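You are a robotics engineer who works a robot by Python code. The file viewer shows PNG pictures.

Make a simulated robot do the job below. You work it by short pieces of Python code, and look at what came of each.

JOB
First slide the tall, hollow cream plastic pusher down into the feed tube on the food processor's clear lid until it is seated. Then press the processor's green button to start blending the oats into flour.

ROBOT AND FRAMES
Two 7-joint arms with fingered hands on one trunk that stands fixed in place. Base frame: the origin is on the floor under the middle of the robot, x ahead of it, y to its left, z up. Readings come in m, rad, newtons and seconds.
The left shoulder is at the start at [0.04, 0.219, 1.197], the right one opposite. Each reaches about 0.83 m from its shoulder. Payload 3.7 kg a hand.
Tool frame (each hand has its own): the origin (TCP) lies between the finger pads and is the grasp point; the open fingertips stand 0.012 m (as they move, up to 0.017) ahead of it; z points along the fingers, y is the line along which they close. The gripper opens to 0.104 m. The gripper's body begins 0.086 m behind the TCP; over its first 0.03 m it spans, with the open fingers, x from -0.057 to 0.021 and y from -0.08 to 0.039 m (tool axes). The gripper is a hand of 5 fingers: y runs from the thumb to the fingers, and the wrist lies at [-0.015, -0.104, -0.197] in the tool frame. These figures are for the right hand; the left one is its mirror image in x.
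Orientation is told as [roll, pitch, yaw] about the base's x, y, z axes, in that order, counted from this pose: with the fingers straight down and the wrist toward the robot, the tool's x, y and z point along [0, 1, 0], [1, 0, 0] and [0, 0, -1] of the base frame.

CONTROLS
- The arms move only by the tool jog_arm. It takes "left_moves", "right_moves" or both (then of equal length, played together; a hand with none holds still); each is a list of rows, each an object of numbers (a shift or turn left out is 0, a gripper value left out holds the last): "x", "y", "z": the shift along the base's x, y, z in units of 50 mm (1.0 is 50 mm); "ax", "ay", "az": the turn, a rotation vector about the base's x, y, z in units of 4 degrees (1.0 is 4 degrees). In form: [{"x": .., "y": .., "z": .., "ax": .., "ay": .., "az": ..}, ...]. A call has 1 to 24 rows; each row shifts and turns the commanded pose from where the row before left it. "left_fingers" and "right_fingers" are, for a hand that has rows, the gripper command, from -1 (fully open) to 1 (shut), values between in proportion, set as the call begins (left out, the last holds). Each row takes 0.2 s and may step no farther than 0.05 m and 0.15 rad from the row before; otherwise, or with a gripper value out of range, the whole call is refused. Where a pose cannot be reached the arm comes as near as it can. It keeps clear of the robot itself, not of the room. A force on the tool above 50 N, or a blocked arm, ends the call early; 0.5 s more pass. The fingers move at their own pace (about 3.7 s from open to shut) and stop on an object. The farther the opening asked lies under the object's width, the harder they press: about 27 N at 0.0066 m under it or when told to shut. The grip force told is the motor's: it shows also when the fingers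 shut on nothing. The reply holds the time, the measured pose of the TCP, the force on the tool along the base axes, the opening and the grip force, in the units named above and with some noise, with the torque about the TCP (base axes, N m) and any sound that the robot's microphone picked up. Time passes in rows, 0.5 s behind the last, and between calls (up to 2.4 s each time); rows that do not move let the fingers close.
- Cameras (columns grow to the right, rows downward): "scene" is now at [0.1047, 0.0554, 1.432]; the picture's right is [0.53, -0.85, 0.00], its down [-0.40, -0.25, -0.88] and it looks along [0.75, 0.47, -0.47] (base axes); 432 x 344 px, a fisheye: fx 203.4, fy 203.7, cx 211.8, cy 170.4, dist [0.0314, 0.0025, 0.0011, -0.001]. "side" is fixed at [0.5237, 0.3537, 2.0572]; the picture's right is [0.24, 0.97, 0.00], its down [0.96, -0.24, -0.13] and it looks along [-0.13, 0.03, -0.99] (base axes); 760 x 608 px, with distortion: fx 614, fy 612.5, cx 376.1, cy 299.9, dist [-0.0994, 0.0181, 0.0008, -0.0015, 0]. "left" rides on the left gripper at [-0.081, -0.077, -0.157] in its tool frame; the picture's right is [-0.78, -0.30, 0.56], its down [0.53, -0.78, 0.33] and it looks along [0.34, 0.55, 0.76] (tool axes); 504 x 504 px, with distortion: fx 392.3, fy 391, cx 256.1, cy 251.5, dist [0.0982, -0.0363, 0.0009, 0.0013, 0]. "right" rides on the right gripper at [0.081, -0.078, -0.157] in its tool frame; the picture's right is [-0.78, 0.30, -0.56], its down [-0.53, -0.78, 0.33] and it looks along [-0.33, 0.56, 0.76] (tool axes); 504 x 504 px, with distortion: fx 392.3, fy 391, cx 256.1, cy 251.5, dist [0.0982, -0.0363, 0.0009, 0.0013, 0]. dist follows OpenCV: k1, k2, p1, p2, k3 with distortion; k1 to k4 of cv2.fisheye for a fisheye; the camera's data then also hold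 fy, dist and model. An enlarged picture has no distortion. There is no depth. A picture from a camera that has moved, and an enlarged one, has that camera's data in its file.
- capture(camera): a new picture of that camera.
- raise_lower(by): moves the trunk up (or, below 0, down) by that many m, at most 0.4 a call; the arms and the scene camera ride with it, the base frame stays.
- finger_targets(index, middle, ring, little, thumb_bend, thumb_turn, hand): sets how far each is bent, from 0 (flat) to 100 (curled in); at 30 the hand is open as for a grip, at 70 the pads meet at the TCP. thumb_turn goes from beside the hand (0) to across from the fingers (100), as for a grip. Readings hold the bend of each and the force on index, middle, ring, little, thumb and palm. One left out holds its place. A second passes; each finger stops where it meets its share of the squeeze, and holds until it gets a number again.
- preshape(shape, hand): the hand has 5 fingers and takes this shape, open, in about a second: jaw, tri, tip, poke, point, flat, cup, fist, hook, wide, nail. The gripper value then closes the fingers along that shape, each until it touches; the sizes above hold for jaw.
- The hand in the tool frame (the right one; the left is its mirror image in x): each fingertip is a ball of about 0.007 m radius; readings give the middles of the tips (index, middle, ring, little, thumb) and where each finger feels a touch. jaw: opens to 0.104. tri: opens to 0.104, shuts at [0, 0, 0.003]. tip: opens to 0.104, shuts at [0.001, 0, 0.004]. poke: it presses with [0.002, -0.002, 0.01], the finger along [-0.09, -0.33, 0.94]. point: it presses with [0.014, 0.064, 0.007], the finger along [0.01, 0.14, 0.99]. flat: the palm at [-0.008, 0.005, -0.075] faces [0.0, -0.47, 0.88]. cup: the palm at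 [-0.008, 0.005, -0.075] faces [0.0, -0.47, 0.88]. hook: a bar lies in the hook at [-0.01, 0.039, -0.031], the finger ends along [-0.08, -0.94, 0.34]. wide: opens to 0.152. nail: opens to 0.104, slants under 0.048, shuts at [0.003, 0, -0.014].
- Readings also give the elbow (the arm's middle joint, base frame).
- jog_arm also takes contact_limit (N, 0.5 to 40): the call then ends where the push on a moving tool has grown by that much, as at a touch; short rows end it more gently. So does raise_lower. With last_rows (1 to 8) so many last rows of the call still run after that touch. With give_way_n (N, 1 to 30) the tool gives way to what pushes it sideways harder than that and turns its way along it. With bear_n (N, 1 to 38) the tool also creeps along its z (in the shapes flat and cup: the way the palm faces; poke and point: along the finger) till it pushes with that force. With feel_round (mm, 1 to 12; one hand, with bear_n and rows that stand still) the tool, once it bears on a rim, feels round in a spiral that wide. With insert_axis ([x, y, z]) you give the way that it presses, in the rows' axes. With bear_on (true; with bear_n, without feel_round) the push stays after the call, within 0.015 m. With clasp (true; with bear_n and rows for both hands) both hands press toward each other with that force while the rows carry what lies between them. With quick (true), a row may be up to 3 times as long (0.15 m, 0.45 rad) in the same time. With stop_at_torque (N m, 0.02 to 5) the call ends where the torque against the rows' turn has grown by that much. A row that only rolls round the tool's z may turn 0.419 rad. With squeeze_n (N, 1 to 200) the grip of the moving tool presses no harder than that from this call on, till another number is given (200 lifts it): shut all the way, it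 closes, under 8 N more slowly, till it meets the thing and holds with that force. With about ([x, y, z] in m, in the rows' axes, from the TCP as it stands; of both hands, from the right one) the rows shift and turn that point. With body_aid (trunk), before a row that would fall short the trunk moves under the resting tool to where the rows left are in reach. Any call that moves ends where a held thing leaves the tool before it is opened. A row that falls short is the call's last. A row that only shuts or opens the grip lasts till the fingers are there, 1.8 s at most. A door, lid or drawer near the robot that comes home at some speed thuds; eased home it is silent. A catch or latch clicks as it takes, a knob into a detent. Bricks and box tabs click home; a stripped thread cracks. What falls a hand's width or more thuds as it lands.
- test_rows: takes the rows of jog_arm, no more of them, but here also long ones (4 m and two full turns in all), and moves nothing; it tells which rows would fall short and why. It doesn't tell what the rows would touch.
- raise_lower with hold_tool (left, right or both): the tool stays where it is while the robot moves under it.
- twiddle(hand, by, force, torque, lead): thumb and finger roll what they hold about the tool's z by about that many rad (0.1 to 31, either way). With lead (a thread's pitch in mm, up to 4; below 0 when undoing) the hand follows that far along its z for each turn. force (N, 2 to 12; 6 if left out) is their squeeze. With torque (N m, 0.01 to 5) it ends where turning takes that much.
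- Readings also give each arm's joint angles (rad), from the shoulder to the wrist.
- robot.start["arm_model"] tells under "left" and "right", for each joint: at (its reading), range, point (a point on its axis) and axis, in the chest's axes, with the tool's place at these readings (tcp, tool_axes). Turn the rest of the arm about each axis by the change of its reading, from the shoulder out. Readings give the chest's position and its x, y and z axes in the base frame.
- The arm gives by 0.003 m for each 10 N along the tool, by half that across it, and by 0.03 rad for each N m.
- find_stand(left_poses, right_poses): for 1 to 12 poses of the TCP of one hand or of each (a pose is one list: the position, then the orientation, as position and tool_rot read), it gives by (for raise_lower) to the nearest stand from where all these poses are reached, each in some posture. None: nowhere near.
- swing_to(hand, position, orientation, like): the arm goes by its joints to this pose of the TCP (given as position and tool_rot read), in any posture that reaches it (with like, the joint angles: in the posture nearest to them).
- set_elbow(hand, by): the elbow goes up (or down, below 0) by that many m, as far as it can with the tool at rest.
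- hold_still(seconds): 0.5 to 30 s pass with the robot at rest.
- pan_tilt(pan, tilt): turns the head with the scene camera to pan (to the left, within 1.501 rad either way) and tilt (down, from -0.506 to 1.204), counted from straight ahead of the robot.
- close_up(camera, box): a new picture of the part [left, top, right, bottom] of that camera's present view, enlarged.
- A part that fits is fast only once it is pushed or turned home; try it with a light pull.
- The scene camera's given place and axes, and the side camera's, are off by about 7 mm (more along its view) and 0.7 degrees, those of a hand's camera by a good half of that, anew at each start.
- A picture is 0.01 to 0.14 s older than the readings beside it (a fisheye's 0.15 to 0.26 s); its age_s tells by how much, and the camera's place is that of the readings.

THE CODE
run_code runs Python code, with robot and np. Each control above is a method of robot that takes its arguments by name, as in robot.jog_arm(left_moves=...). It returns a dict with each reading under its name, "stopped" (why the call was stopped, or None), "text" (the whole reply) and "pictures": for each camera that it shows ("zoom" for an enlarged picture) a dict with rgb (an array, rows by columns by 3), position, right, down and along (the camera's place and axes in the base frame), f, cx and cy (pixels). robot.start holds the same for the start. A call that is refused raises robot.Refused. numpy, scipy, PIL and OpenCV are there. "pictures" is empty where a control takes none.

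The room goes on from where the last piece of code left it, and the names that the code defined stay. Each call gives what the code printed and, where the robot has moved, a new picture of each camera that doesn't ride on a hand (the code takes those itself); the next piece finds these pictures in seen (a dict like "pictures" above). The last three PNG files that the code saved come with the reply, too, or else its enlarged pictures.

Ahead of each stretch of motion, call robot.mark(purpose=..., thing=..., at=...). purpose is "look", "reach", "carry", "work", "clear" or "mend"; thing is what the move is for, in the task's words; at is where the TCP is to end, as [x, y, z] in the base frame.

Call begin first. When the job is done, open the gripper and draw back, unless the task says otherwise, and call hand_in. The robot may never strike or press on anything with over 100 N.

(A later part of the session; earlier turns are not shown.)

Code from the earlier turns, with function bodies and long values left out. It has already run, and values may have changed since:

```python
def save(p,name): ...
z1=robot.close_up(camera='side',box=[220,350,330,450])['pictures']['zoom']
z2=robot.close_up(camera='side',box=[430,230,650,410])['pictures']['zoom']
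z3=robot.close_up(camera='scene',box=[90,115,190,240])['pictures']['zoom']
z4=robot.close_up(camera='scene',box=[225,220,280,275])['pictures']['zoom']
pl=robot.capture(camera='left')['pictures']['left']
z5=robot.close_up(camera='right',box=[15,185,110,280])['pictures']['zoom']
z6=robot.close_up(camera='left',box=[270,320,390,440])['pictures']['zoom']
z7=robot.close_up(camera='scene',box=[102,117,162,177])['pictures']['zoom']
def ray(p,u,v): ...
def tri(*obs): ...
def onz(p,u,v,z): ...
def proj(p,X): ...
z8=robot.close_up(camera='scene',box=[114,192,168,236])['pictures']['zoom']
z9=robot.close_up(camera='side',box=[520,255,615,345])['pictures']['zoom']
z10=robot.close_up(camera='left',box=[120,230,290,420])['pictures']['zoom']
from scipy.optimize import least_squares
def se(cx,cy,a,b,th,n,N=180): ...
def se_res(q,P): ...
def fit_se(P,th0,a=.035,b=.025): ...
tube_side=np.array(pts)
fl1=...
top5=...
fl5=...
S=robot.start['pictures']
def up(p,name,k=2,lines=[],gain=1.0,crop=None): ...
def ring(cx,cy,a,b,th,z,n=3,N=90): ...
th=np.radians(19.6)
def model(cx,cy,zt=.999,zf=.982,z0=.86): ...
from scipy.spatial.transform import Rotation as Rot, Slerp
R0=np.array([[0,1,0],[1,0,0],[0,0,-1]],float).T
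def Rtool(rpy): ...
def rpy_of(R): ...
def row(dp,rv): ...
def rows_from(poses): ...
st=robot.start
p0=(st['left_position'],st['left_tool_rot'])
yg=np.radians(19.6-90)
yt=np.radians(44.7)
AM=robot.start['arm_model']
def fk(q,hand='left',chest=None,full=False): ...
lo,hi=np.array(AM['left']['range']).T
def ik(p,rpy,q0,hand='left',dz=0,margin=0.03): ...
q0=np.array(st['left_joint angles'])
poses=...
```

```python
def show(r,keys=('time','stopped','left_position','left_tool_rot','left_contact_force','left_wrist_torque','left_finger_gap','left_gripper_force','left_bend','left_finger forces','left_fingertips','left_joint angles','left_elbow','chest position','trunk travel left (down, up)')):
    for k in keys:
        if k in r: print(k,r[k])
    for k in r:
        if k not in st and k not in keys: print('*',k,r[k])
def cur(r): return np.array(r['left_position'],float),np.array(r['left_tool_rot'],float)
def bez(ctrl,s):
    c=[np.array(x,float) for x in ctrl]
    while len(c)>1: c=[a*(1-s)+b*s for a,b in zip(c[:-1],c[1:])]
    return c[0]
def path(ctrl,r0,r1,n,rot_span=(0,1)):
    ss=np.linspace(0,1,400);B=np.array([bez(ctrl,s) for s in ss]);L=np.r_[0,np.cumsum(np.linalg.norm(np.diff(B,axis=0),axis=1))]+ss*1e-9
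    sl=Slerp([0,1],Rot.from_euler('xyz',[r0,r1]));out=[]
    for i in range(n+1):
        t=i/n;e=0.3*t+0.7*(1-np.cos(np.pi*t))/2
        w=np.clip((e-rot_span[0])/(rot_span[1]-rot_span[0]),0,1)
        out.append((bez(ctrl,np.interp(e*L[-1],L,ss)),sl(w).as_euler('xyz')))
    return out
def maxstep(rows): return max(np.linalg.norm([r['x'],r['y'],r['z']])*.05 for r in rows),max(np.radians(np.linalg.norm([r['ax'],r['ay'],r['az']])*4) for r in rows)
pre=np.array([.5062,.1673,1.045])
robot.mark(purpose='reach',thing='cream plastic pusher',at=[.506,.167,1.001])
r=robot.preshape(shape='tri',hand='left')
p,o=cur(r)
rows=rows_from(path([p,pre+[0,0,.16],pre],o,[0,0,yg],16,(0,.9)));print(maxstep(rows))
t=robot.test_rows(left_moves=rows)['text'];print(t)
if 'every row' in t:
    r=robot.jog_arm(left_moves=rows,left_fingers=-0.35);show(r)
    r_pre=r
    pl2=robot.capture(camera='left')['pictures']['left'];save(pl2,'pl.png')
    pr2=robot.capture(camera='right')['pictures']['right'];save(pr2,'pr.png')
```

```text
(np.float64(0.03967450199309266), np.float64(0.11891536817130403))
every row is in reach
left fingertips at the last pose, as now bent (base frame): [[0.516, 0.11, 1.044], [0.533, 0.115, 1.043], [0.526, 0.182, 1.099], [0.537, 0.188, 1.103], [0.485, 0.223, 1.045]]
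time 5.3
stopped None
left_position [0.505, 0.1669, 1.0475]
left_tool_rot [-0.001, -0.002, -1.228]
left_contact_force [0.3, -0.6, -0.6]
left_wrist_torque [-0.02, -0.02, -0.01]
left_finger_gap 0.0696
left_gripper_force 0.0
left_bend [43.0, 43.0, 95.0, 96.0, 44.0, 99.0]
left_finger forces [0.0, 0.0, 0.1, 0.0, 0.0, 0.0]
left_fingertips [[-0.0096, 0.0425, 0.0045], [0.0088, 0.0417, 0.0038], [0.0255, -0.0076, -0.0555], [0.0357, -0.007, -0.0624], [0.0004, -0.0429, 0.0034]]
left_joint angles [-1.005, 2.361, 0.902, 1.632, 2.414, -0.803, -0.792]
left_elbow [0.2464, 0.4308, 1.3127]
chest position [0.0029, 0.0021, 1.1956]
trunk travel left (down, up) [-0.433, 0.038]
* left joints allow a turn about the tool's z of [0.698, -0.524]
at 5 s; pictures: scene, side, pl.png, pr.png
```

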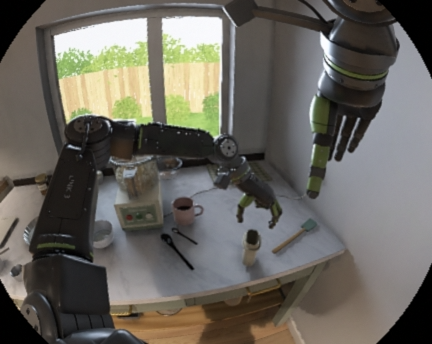

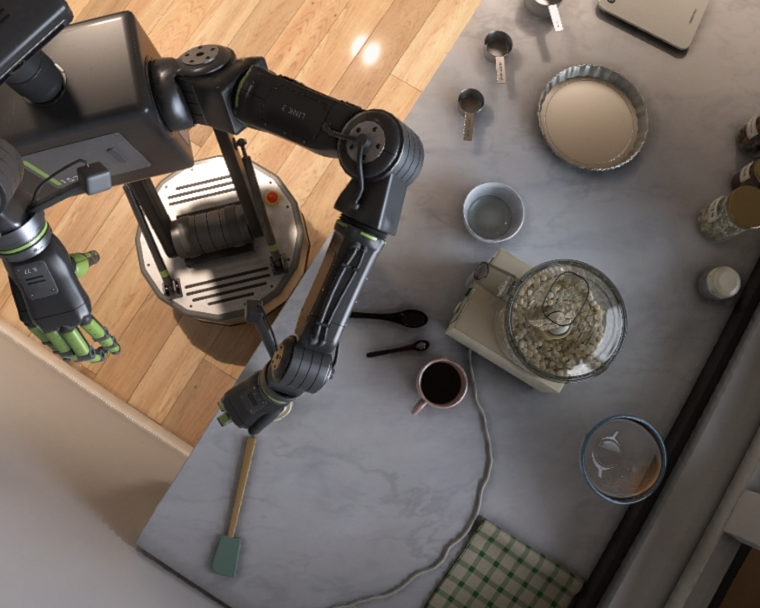

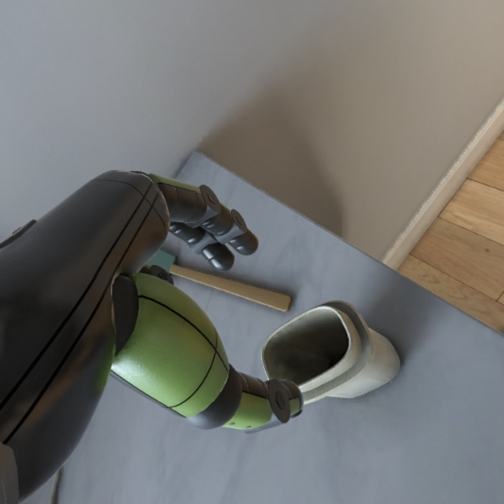

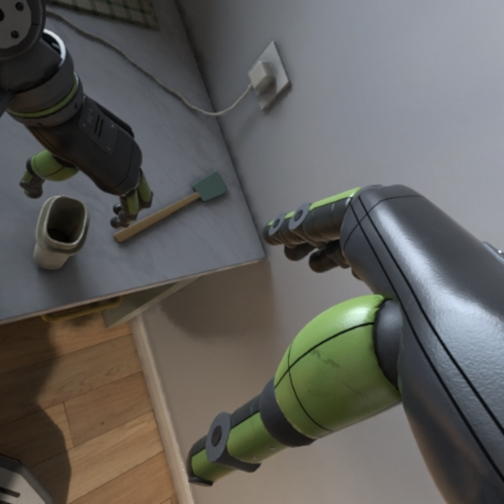

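```python
def tips(r): 
    p,o=cur(r);return p+np.array(r['left_fingertips'])@Rtool(o).T
def balls(p,T,rad=.007):
    L=[]
    for c in T:
        d=c-np.array(p['position']);d/=np.linalg.norm(d);a=np.cross(d,[0,0,1]);a/=np.linalg.norm(a);b=np.cross(d,a)
        t=np.linspace(0,2*np.pi,24,endpoint=False)
        L.append((np.r_[c[None],c+rad*(np.outer(np.cos(t),a)+np.outer(np.sin(t),b))],(255,255,0)))
    return L
a1=robot.close_up(camera='left',box=[190,215,410,435])['pictures']['zoom']
a2=robot.close_up(camera='right',box=[10,145,150,285])['pictures']['zoom']
a3=robot.close_up(camera='scene',box=[220,198,292,270])['pictures']['zoom']
T=tips(r)[[0,1,4]];print(T)
M=model(.508,.168,.999,.984,.90)
for a,n in ((a1,'a.png'),(a2,'b.png'),(a3,'c.png')): up(a,n,2,M+balls(a,T),1.6)
```

```text
[[0.5102 0.1236 1.0431]
 [0.5273 0.1306 1.0438]
 [0.491  0.2074 1.044 ]]
at 5 s; pictures: a.png, b.png, c.png
```

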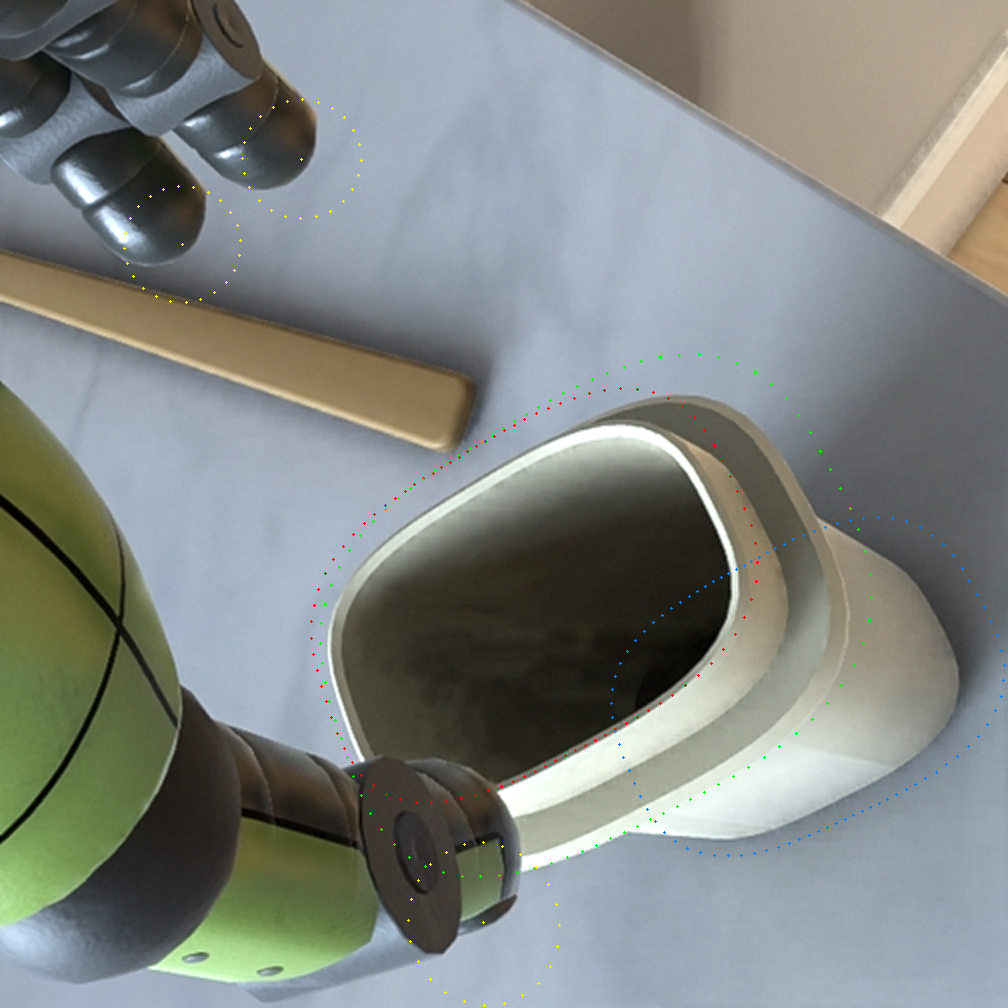

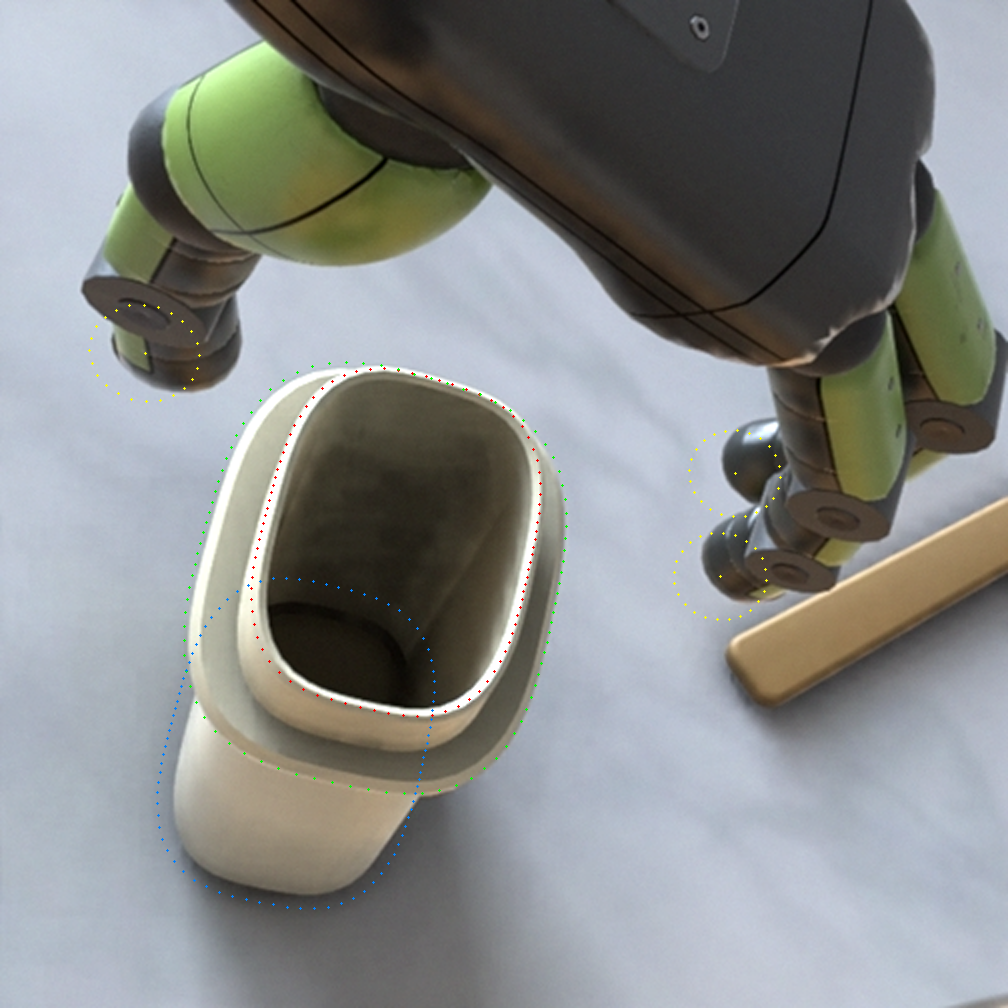

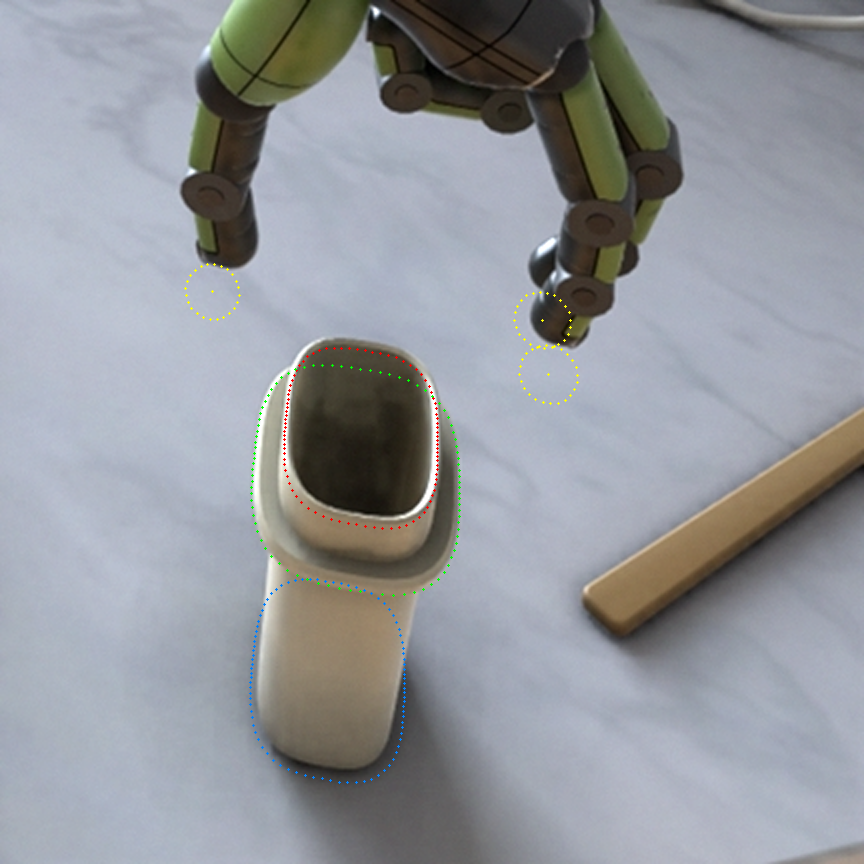

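```python
b1=robot.close_up(camera='left',box=[140,135,320,315])['pictures']['zoom']
b2=robot.close_up(camera='right',box=[105,130,280,305])['pictures']['zoom']
b3=robot.close_up(camera='side',box=[110,425,320,593])['pictures']['zoom']
b4=robot.close_up(camera='scene',box=[266,190,352,276])['pictures']['zoom']
up(b1,'a.png',2,[],1.5);up(b2,'b.png',2,[],1.5);up(b3,'c.png',2,[],1.5)
```

```text
at 5 s; pictures: a.png, b.png, c.png
```

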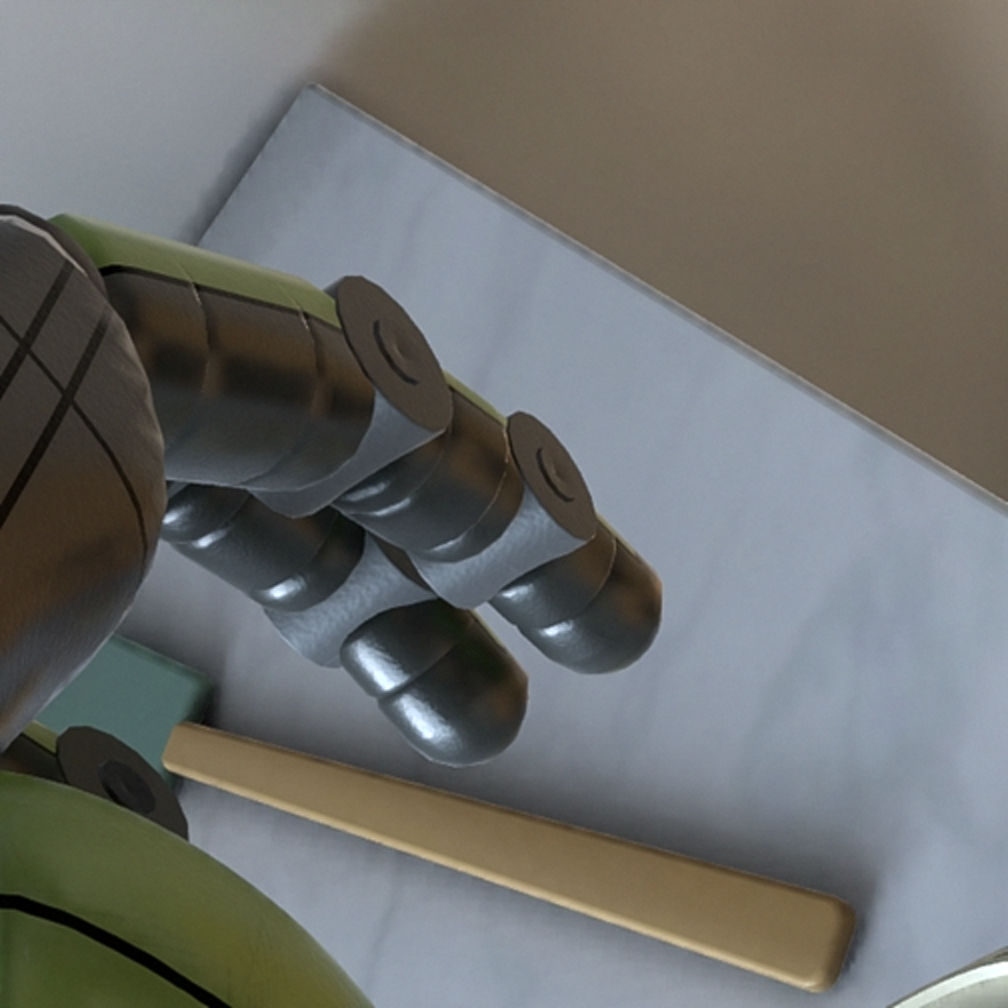

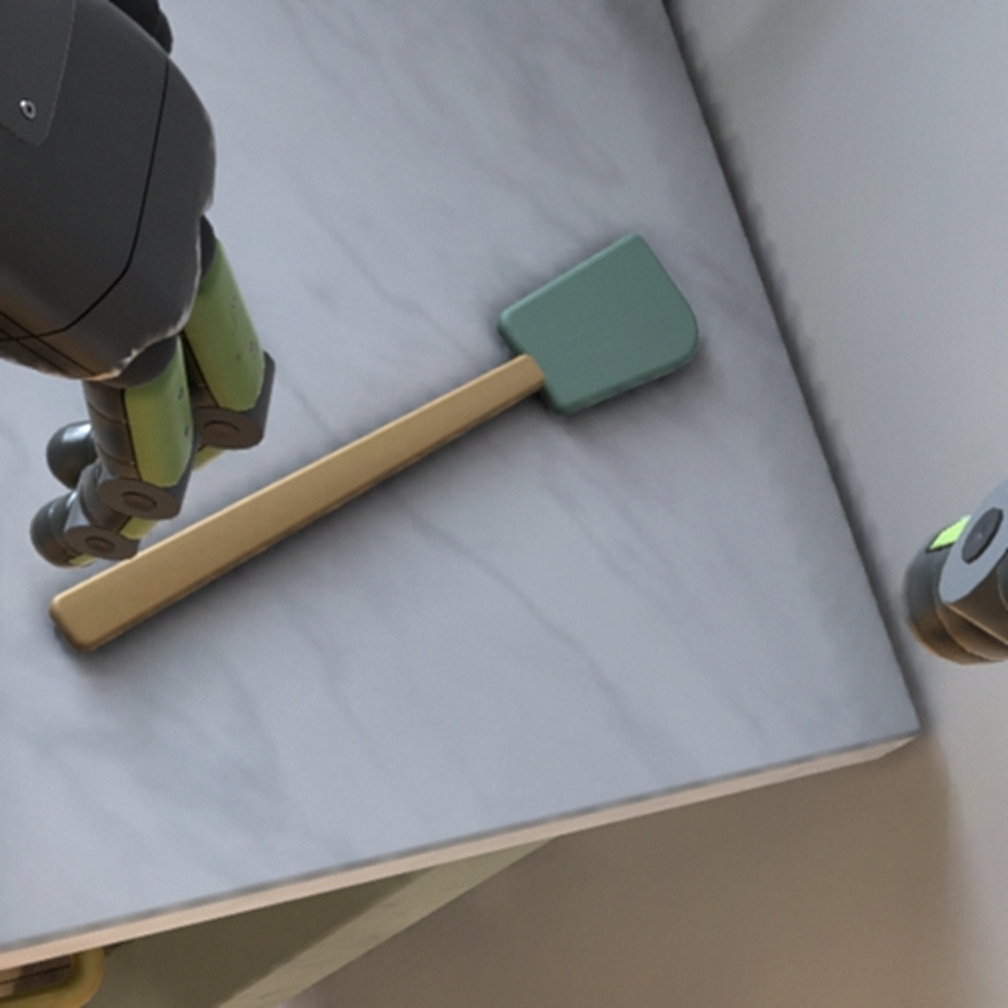

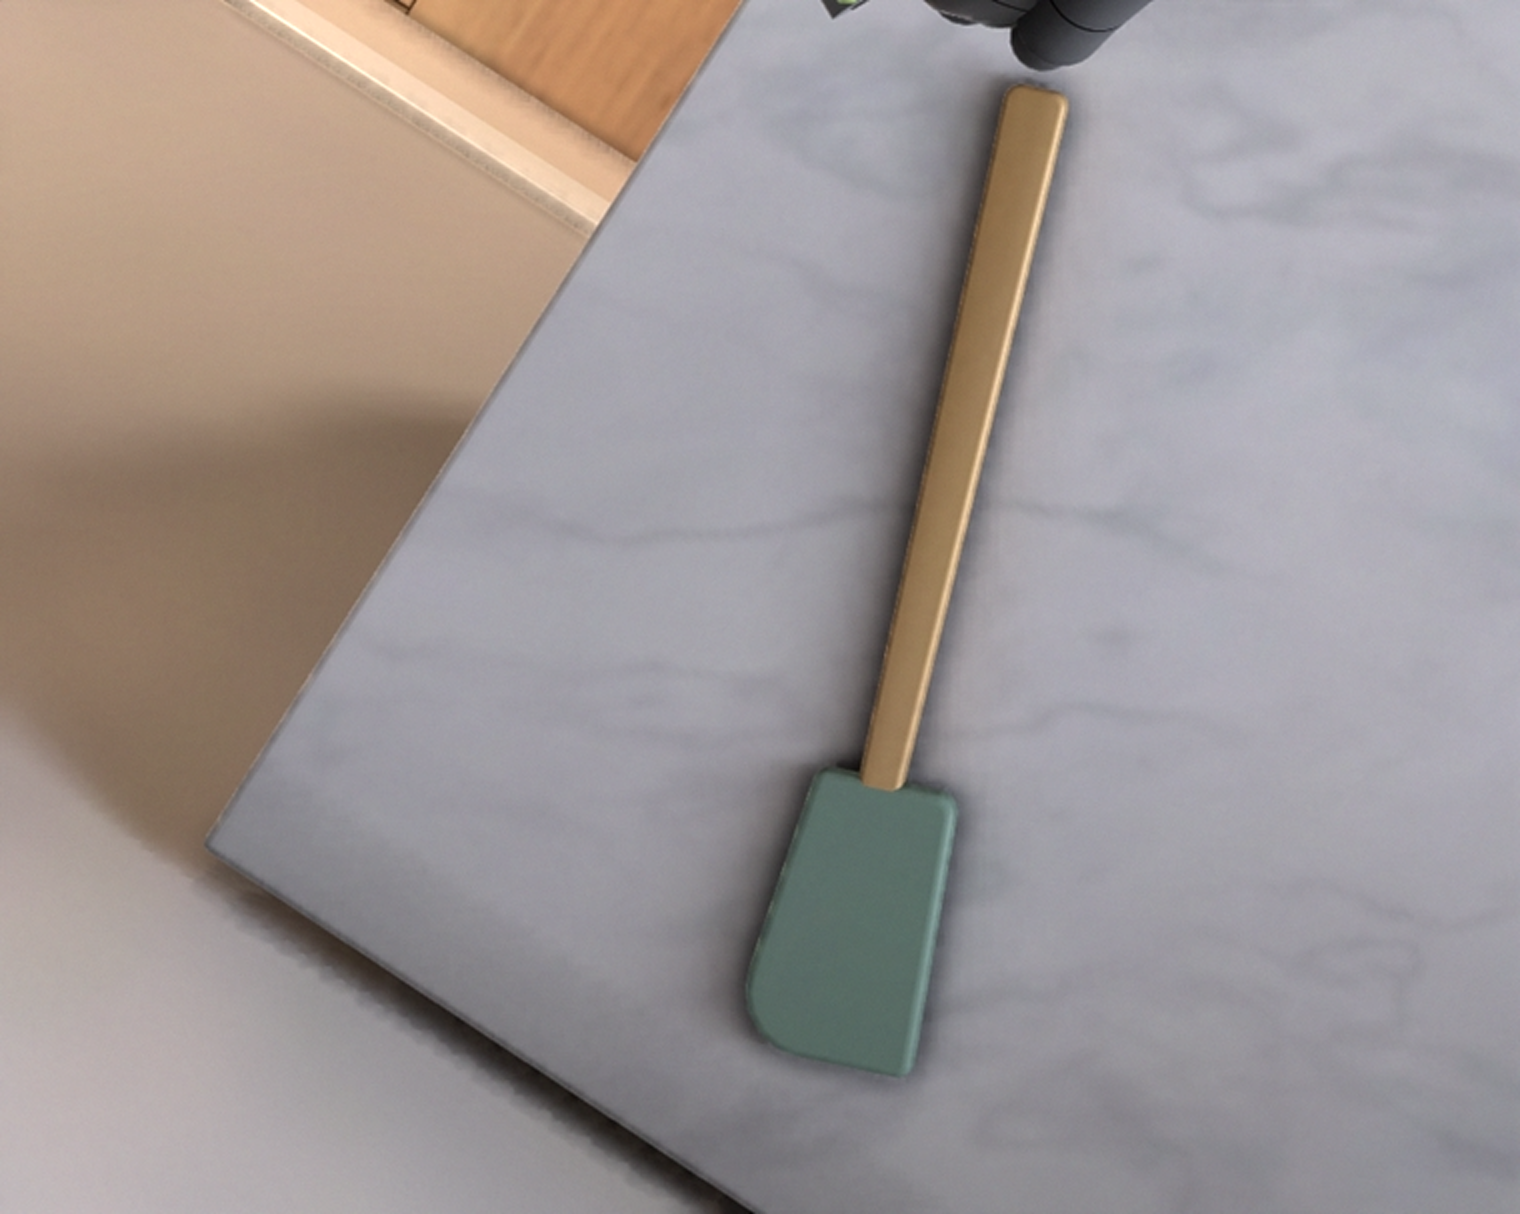

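```python
b5=robot.close_up(camera='side',box=[320,235,540,411])['pictures']['zoom']
b6=robot.close_up(camera='scene',box=[110,182,206,278])['pictures']['zoom']
up(b4,'a.png',2,[],1.6);up(b5,'b.png',2,[],1.6);up(b6,'c.png',3,[],1.8)
```

```text
at 5 s; pictures: a.png, b.png, c.png
```

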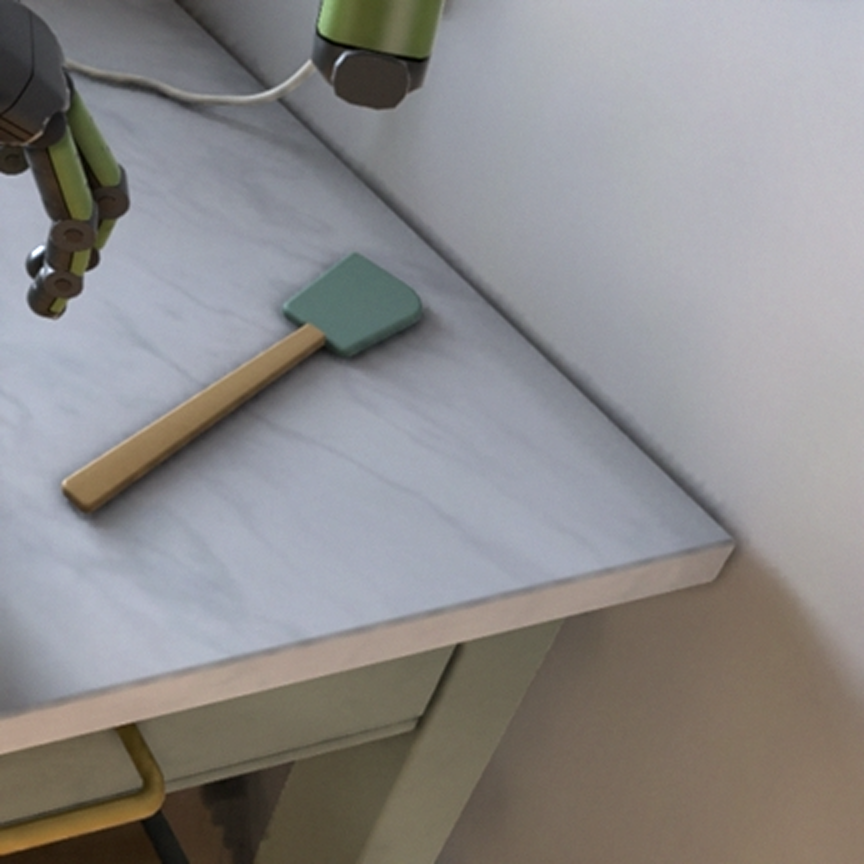

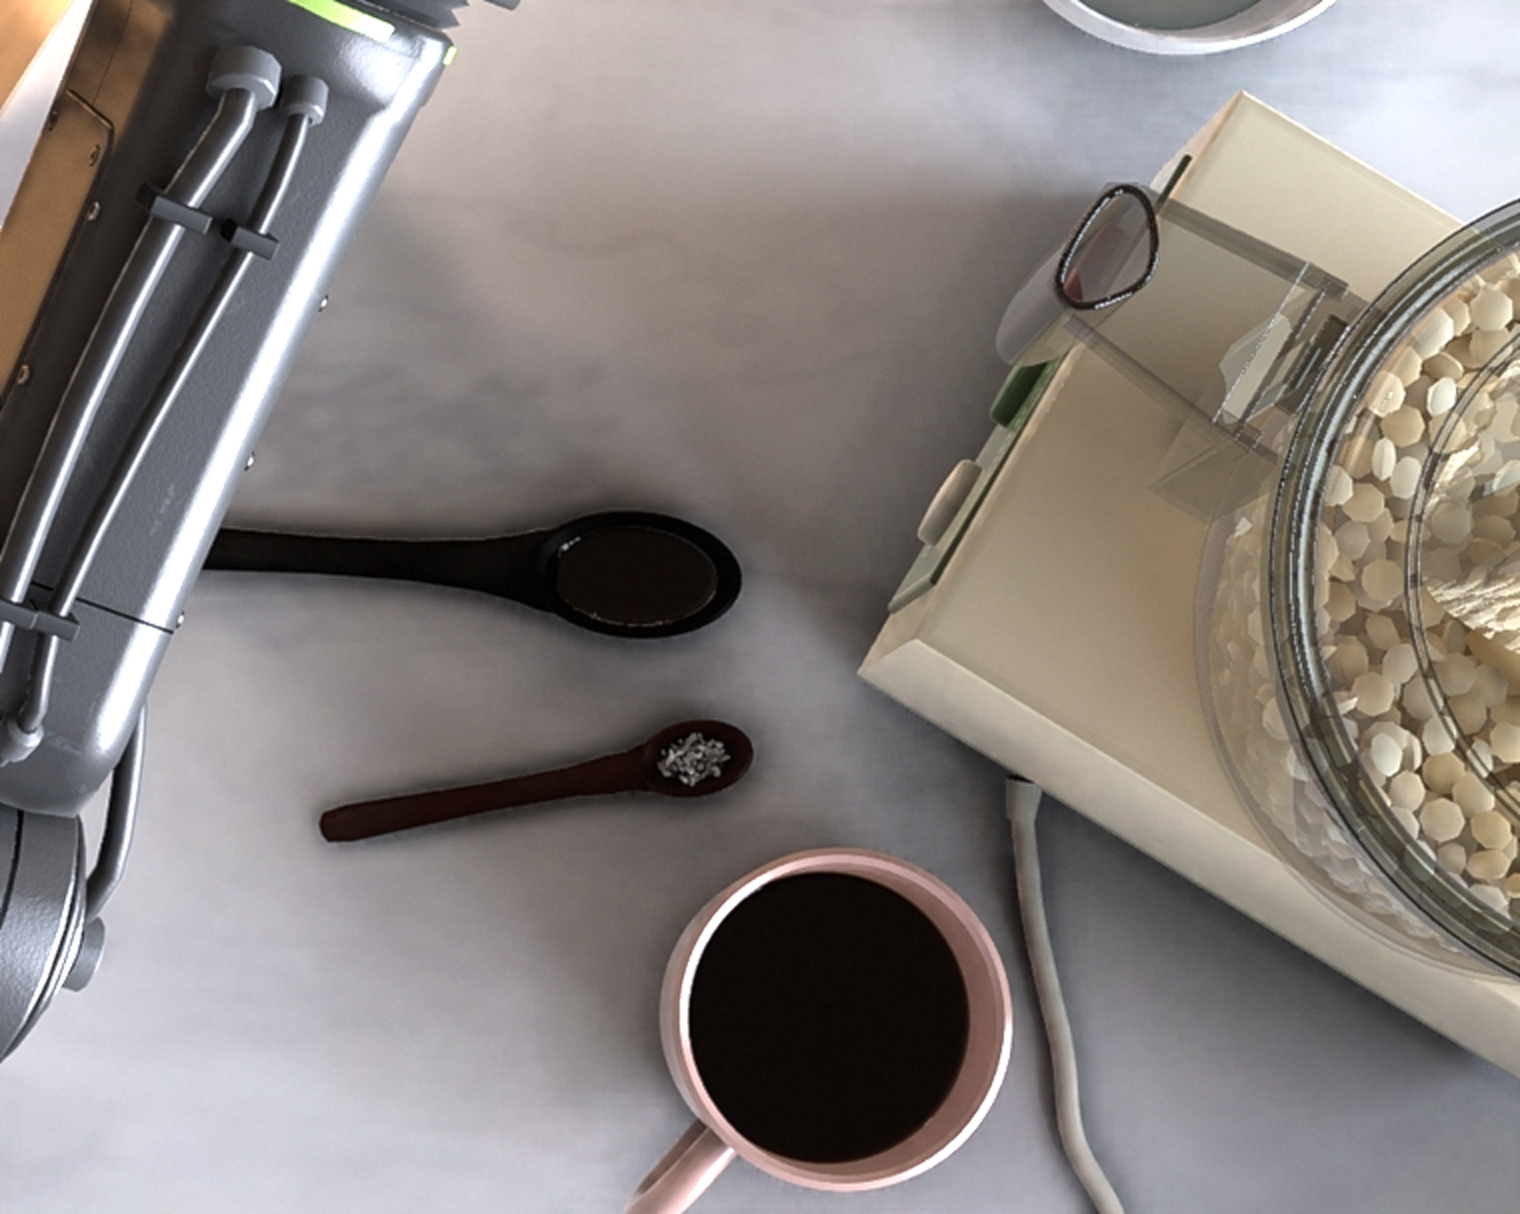

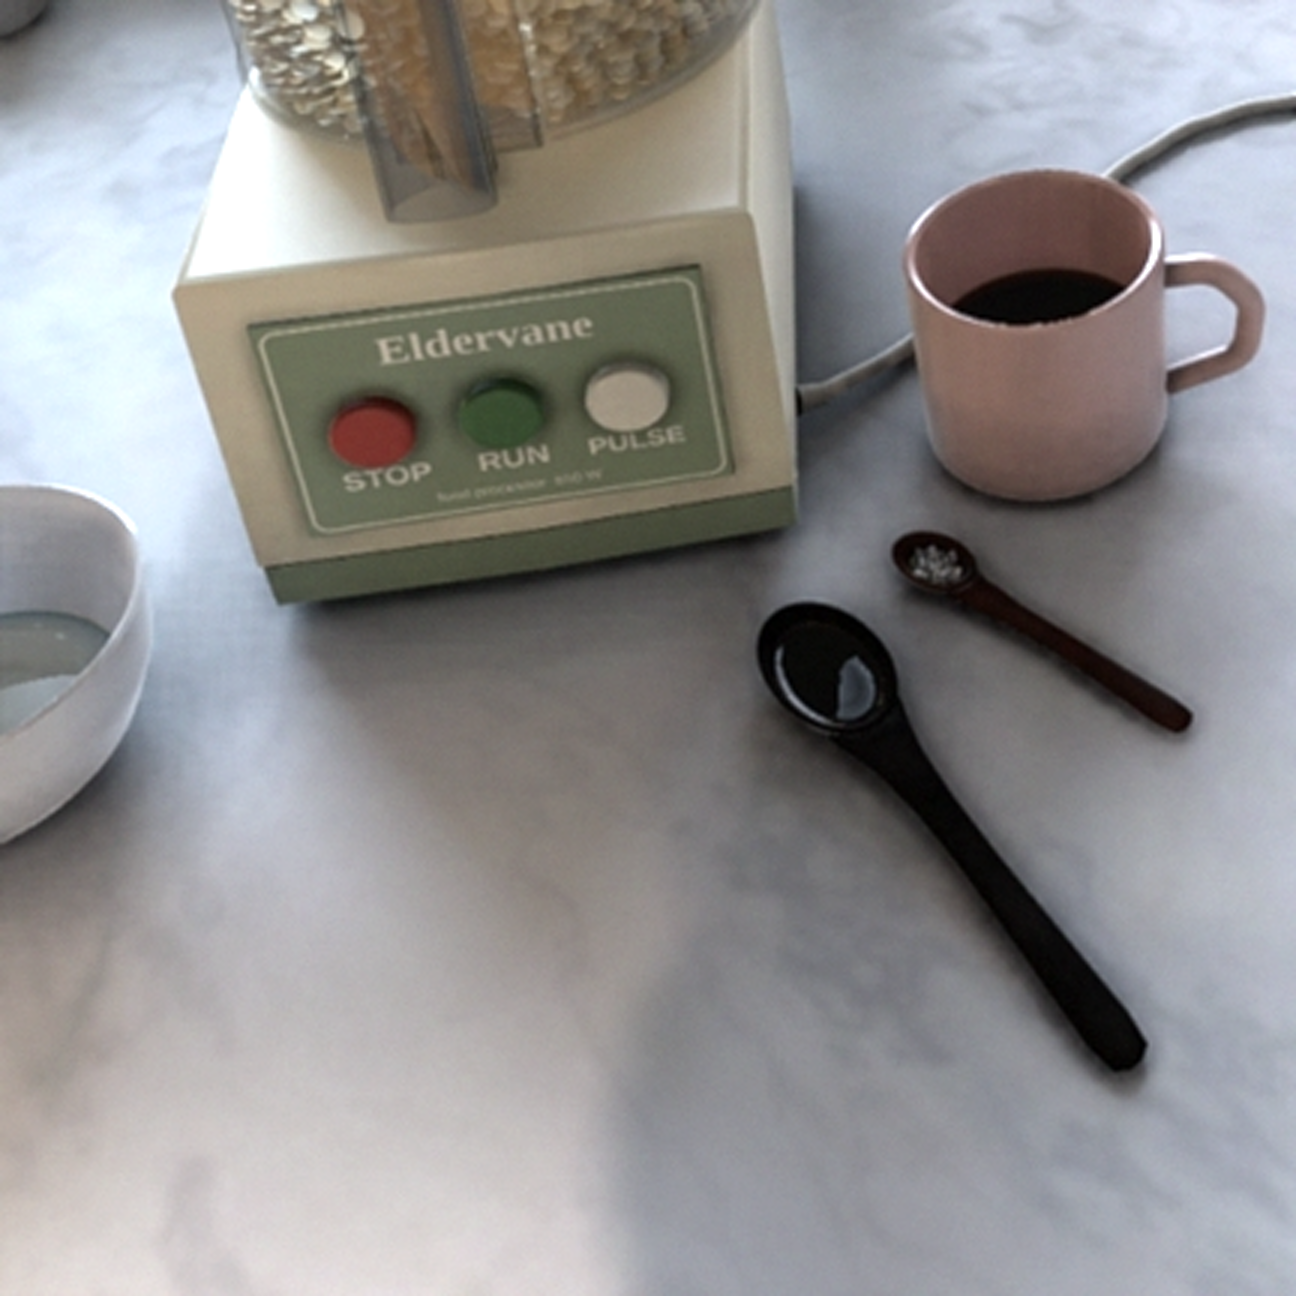

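```python
def corr(p,e):
    A=np.stack([p['right'],p['down'],p['along']],1);U,_,Vt=np.linalg.svd(A);A=U@Vt
    q=dict(p);q['position']=np.array(p['position'])+A@e[:3]
    B=A@Rot.from_rotvec(e[3:]).as_matrix();q['right'],q['down'],q['along']=B.T;return q
V={'z1':(z1,'side',0),'z2':(z2,'side',0),'z9':(z9,'side',0),'b3':(b3,'side',0),'b5':(b5,'side',0),'Sside':(S['side'],'side',0),
   'z3':(z3,'scene',0),'z4':(z4,'scene',0),'z7':(z7,'scene',0),'z8':(z8,'scene',0),'a3':(a3,'scene',1),'b4':(b4,'scene',1),'b6':(b6,'scene',1),
   'z5':(z5,'right',0),'a2':(a2,'right',1),'b2':(b2,'right',1),
   'z6':(z6,'left',0),'z10':(z10,'left',0),'pl':(pl,'left',0),'a1':(a1,'left',1),'b1':(b1,'left',1)}
def K(k,*pts): return [((u+.5)/k-.5,(v+.5)/k-.5) for u,v in pts]
def O(view,k,u,v,s=1.5): return (view,(u+.5)/k-.5,(v+.5)/k-.5,s)
PTS={
 'corner':[O('b1',2,314,85),O('b2',2,920,733),O('b3',2,207,845),O('b4',2,735,542)],
 'spend':[O('b1',2,830,942,3),O('b2',2,68,627,2),O('b3',2,1037,91),O('b4',2,75,494,2)],
 'spjoin':[O('b1',2,171,744),O('b2',2,536,367),O('b3',2,880,787),O('b4',2,317,329)],
 'sphead':[O('b2',2,636,235),O('b3',2,905,1074),O('b4',2,355,253)],
 'sphead2':[O('b1',2,208,679,2),O('b2',2,564,410,2),O('b3',2,822,773,2),O('b4',2,345,351,2)],
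 'pip':[O('b1',2,400,348,2),O('b2',2,140,502),O('b4',2,72,236),O('a3',2,599,223),O('a2',2,838,518)],
 'dip':[O('b1',2,558,470,2),O('b2',2,99,544),O('b4',2,63,283),O('a3',2,586,294),O('a2',2,786,573)],
 'tip_ip':[O('a1',2,420,852,2),O('a2',2,143,314),O('a3',2,208,196)],
 'salt':[O('b5',2,694,759),O('b6',3,937,564),O('pl',1,385,314,.7)],
 'sp2end':[O('b5',2,321,826),O('b6',3,1187,722),O('pl',1,453,285,.7)],
 'sp1':[O('b5',2,636,577,2),O('b6',3,824,673,2),O('pl',1,404,343,1)],
 'mug':[O('b5',2,845,1020),O('b6',3,1034,249),O('pl',1,341.5,267,1)],
 'panelTR':[O('b5',2,934,585),O('b6',3,701,265),O('z6',1,260,58)],
 'panelBR':[O('b5',2,890,610),O('b6',3,734,472),O('z6',1,356,98)],
 'panelTL':[O('b5',2,1186,155),O('b6',3,248,325)],
 'green':[O('b6',3,501,418),O('z6',1,270,266,2),O('z8',1,221,226)],
 'red':[O('b6',3,372,436),O('z6',1,236,374,2),O('z8',1,141,238)],
 'white':[O('b6',3,627,402),O('z6',1,304,160,2),O('z8',1,295,216)],
 'handle':[O('b5',2,1108,247,2),O('z10',1,437,383,2),O('z7',1,214,408,2)],
}
KNOWN=[(T[0],[O('b1',2,597,608),O('a1',2,265,135),O('a2',2,742,558),O('a3',2,556,318)]),
       (T[1],[O('b1',2,461,700),O('a1',2,152,212),O('a2',2,762,462),O('a3',2,553,264)])]
CON=[('top','a1',K(2,(618,424),(660,432),(690,465),(720,520),(738,580),(735,630),(710,672),(660,712),(590,748),(520,782),(350,750),(333,695),(329,640),(342,592),(380,550),(440,505),(510,463),(570,433))),
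 ('fl','a1',K(2,(650,400),(700,397),(745,418),(785,465),(820,520),(843,580),(848,635),(835,680),(795,728),(730,770),(650,810),(560,848))),
 ('bot','a1',K(2,(940,610),(955,660),(957,700),(935,740),(880,778),(820,810),(760,834),(720,840))),
 ('top','a2',K(2,(385,367),(440,375),(495,397),(528,430),(543,480),(538,550),(520,630),(495,685),(465,710),(420,716),(360,707),(300,683),(268,650),(258,605),(263,540),(280,465),(305,405),(340,376))),
 ('fl','a2',K(2,(330,369),(290,380),(255,420),(220,500),(198,580),(190,650),(203,705),(250,750),(330,777),(410,792),(470,781),(515,735),(545,640),(563,550),(558,480))),
 ('bot','a2',K(2,(175,810),(187,850),(230,880),(300,894),(345,885))),
 ('top','a3',K(2,(340,338),(385,342),(420,358),(436,395),(439,450),(432,495),(410,517),(375,519),(330,511),(300,490),(288,450),(289,400),(298,362),(315,344))),
 ('fl','a3',K(2,(256,480),(268,530),(300,562),(350,580),(400,584),(435,570),(455,530),(460,470))),
 ('bot','a3',K(2,(258,715),(268,745),(300,762),(345,768),(378,760),(392,735))),
 ('top','z5',top5),('fl','z5',fl5),('fl','z1',fl1),
 ('tube','z9',list(map(tuple,tube_side[::5]))),
 ('tube','z7',[(126,126),(140,116),(170,108),(205,105),(240,103.5),(268,106),(276,113),(268,122),(240,129),(205,133),(165,135.5),(138,134)]),
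]
def solveBA(V,PTS,KNOWN,CON,G0,rings,verbose=True):
    cams=['side','scene','left','right'];shots=sorted({(c,s) for _,c,s in V.values() if c!='side'})
    names=list(PTS);gk=list(G0)
    X0=[tri(*[(V[v][0],u,w) for v,u,w,s in PTS[n]])[0] for n in names]
    x0=np.r_[np.zeros(24),np.zeros(6*len(shots)),np.ravel(X0),np.zeros(3*len(KNOWN)),[G0[k] for k in gk]]
    def camdirs(p,pts):
        A=np.stack([p['right'],p['down'],p['along']],1)
        return np.array([np.linalg.solve(A,ray(p,u,v)[1]) for u,v in pts])
    CD=[camdirs(V[v][0],pts) for _,v,pts in CON]
    def unpack(x):
        ce=dict(zip(cams,x[:24].reshape(4,6)));i=24
        sh=dict(zip(shots,x[i:i+6*len(shots)].reshape(-1,6)));i+=6*len(shots)
        X=x[i:i+3*len(names)].reshape(-1,3);i+=3*len(names)
        dk=x[i:i+3*len(KNOWN)].reshape(-1,3);i+=3*len(KNOWN)
        G=dict(zip(gk,x[i:]))
        C={k:corr(p,ce[c]+sh.get((c,s),0)) for k,(p,c,s) in V.items()}
        return ce,sh,dict(zip(names,X)),dk,G,C
    def f(x,rep=False):
        ce,sh,X,dk,G,C=unpack(x);res=[]
        for c in cams:
            k=1 if c in('side','scene') else .55
            res.append(ce[c]/(k*np.array([.005,.005,.009,.009,.009,.009])))
        for s in shots: res.append(sh[s]/np.array([.0005]*3+[.0012]*3))
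        res.append(dk.ravel()/.0012)
        for n in names:
            for v,u,w,s in PTS[n]:
                e=(proj(C[v],X[n])[0]-[u,w])/s;res.append(e)
                if rep and np.abs(e).max()>1.5: print('  pt',n,v,e)
        for (P,ob),d in zip(KNOWN,dk):
            for v,u,w,s in ob:
                e=(proj(C[v],P+d)[0]-[u,w])/s;res.append(e)
                if rep and np.abs(e).max()>1.5: print('  known',v,e)
        RG=rings(G)
        for (n,v,pts),cd in zip(CON,CD):
            p=C[v];D=cd@np.stack([p['right'],p['down'],p['along']]);o=p['position']
            q,z=RG[n][:2]
            if len(RG[n])>2:
                t0,Rr=RG[n][2];o=Rr.T@(o-t0);D=D@Rr
            P=o+D*((z-o[2])/D[:,2])[:,None]
            e=se_res(q,P)/(.0003/np.abs(D[:,2]));res.append(e)
            if rep: print('  con',n,v,round(e.mean(),2),round(e.std(),2))
        return np.concatenate(res)
    s=least_squares(f,x0,x_scale=.003,loss='soft_l1',f_scale=2,max_nfev=40)
    if verbose: f(s.x,True)
    sd=np.sqrt(np.diag(np.linalg.pinv(s.jac.T@s.jac)))[-len(gk):]
    out=unpack(s.x)
    for k,d in zip(gk,sd): print(k,round(out[4][k],4),'+-',round(d,4))
    return out
G0=dict(px=.508,py=.168,pth=th,zt=.999,zf=.984,z0=.9,ta=.031,tb=.0203,fa=.039,fb=.028,ba=.032,bb=.021,tx=.478,ty=.626,tz=1.25,tth=-.79,ua=.036,ub=.0246)
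def rings(G): return dict(top=([G['px'],G['py'],G['ta'],G['tb'],G['pth'],3],G['zt']),fl=([G['px'],G['py'],G['fa'],G['fb'],G['pth'],3],G['zf']),bot=([G['px'],G['py'],G['ba'],G['bb'],G['pth'],3],G['z0']),tube=([G['tx'],G['ty'],G['ua'],G['ub'],G['tth'],3],G['tz']))
ce,sh,X,dk,G,C=solveBA(V,PTS,KNOWN,CON,G0,rings)
print(ce);print(dk);print(X)
```

```text
pt mug pl [-1.7577 -0.3441]
  con top a1 -0.17 1.16
  con fl a1 0.05 2.02
  con bot a1 0.08 1.47
  con top a2 0.61 1.07
  con fl a2 -0.12 1.05
  con bot a2 -0.75 0.34
  con top a3 -0.04 0.91
  con fl a3 -1.53 1.34
  con bot a3 1.35 1.79
  con top z5 -0.47 1.23
  con fl z5 0.39 0.99
  con fl z1 0.1 0.67
  con tube z9 -0.05 0.51
  con tube z7 0.35 0.84
px 0.5166 +- 0.0009
py 0.1708 +- 0.0008
pth 0.3496 +- 0.0044
zt 0.9711 +- 0.0012
zf 0.9544 +- 0.0013
z0 0.8619 +- 0.0017
ta 0.0327 +- 0.0002
tb 0.0213 +- 0.0001
fa 0.0405 +- 0.0002
fb 0.0286 +- 0.0001
ba 0.0319 +- 0.0004
bb 0.0209 +- 0.0002
tx 0.4819 +- 0.0017
ty 0.6338 +- 0.0021
tz 1.234 +- 0.0017
tth -0.7884 +- 0.0074
ua 0.0369 +- 0.0002
ub 0.025 +- 0.0002
{'side': array([-0.0006,  0.0043,  0.0074, -0.0033,  0.0062, -0.0057]), 'scene': array([-0.0046,  0.004 , -0.0035, -0.0167, -0.0001, -0.001 ]), 'left': array([ 0.0023,  0.0019, -0.0068, -0.0043,  0.0086,  0.0021]), 'right': array([-0.0031, -0.0009,  0.0006, -0.0056, -0.0017, -0.005 ])}
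[[ 0.0001  0.0003  0.0003]
 [-0.0003 -0.0005  0.0004]]
{'corner': array([ 0.7261, -0.1602,  0.857 ]), 'spend': array([0.5803, 0.1049, 0.8679]), 'spjoin': array([0.7525, 0.0249, 0.8668]), 'sphead': array([0.8272, 0.0159, 0.866 ]), 'sphead2': array([0.7457, 0.0093, 0.8639]), 'pip': array([0.5024, 0.1171, 1.0843]), 'dip': array([0.5035, 0.1177, 1.0598]), 'tip_ip': array([0.4802, 0.208 , 1.0662]), 'salt': array([0.4845, 0.4603, 0.8684]), 'sp2end': array([0.4778, 0.3536, 0.8652]), 'sp1': array([0.4308, 0.4569, 0.8715]), 'mug': array([0.5624, 0.4754, 0.9387]), 'panelTR': array([0.4593, 0.5203, 0.9836]), 'panelBR': array([0.4579, 0.5193, 0.8992]), 'panelTL': array([0.3664, 0.6111, 0.9861]), 'green': array([0.4086, 0.5608, 0.9417]), 'red': array([0.3818, 0.5876, 0.9417]), 'white': array([0.4347, 0.5344, 0.9413]), 'handle': array([0.4028, 0.5564, 1.1184])}
at 5 s; pictures: none, as the robot has not moved
```

```python
yg=G['pth']-np.pi/2
tgt=np.array([G['px'],G['py'],0.969])
robot.mark(purpose='reach',thing='cream plastic pusher',at=tgt.round(4).tolist())
p,o=cur(r)
rows=rows_from(path([p,tgt+[0,0,.045],tgt+[0,0,.03],tgt],o,[0,0,yg],7));print(maxstep(rows))
t=robot.test_rows(left_moves=rows)['text'];print(t)
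if 'every row' in t:
    r=robot.jog_arm(left_moves=rows);show(r)
    r_g=r
    c1=robot.close_up(camera='left',box=[170,200,420,450])['pictures']['zoom']
    c2=robot.close_up(camera='right',box=[0,160,130,290])['pictures']['zoom']
    c3=robot.close_up(camera='scene',box=[220,208,284,272])['pictures']['zoom']
    def pmodel(G): return [(ring(*q[:5],z),col) for (q,z),col in zip(list(rings(G).values())[:3],[(255,0,0),(0,255,0),(0,128,255)])]
    T2=tips(r)[[0,1,4]]
    for a,c,n in ((c1,'left','a.png'),(c2,'right','b.png'),(c3,'scene','c.png')):
        a=corr(a,ce[c]);up(a,n,2,pmodel(G)+balls(a,T2),1.6)
```

```text
(np.float64(0.015886926192052817), np.float64(0.0014286075956578108))
every row is in reach
left fingertips at the last pose, as now bent (base frame): [[0.523, 0.129, 0.964], [0.539, 0.135, 0.964], [0.538, 0.186, 1.024], [0.548, 0.191, 1.03], [0.502, 0.212, 0.965]]
time 7.2
stopped None
left_position [0.5177, 0.1725, 0.9683]
left_tool_rot [-0.003, 0.0, -1.228]
left_contact_force [0.2, 0.3, 0.6]
left_wrist_torque [-0.01, 0.0, 0.01]
left_finger_gap 0.0696
left_gripper_force 0.1
left_bend [43.0, 43.0, 95.0, 96.0, 44.0, 99.0]
left_finger forces [0.0, 0.0, 0.0, 0.0, 0.0, 0.0]
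left_fingertips [[-0.0096, 0.0425, 0.0045], [0.0088, 0.0417, 0.0038], [0.0255, -0.0076, -0.0555], [0.0357, -0.007, -0.0624], [0.0004, -0.0429, 0.0034]]
left_joint angles [-1.161, 2.398, 0.843, 1.576, 2.452, -0.663, -0.934]
left_elbow [0.2693, 0.4216, 1.2834]
chest position [0.0035, 0.0016, 1.1968]
trunk travel left (down, up) [-0.433, 0.038]
* left joints allow a turn about the tool's z of [0.349, -0.349]
at 7 s; pictures: scene, side, a.png, b.png, c.png
```

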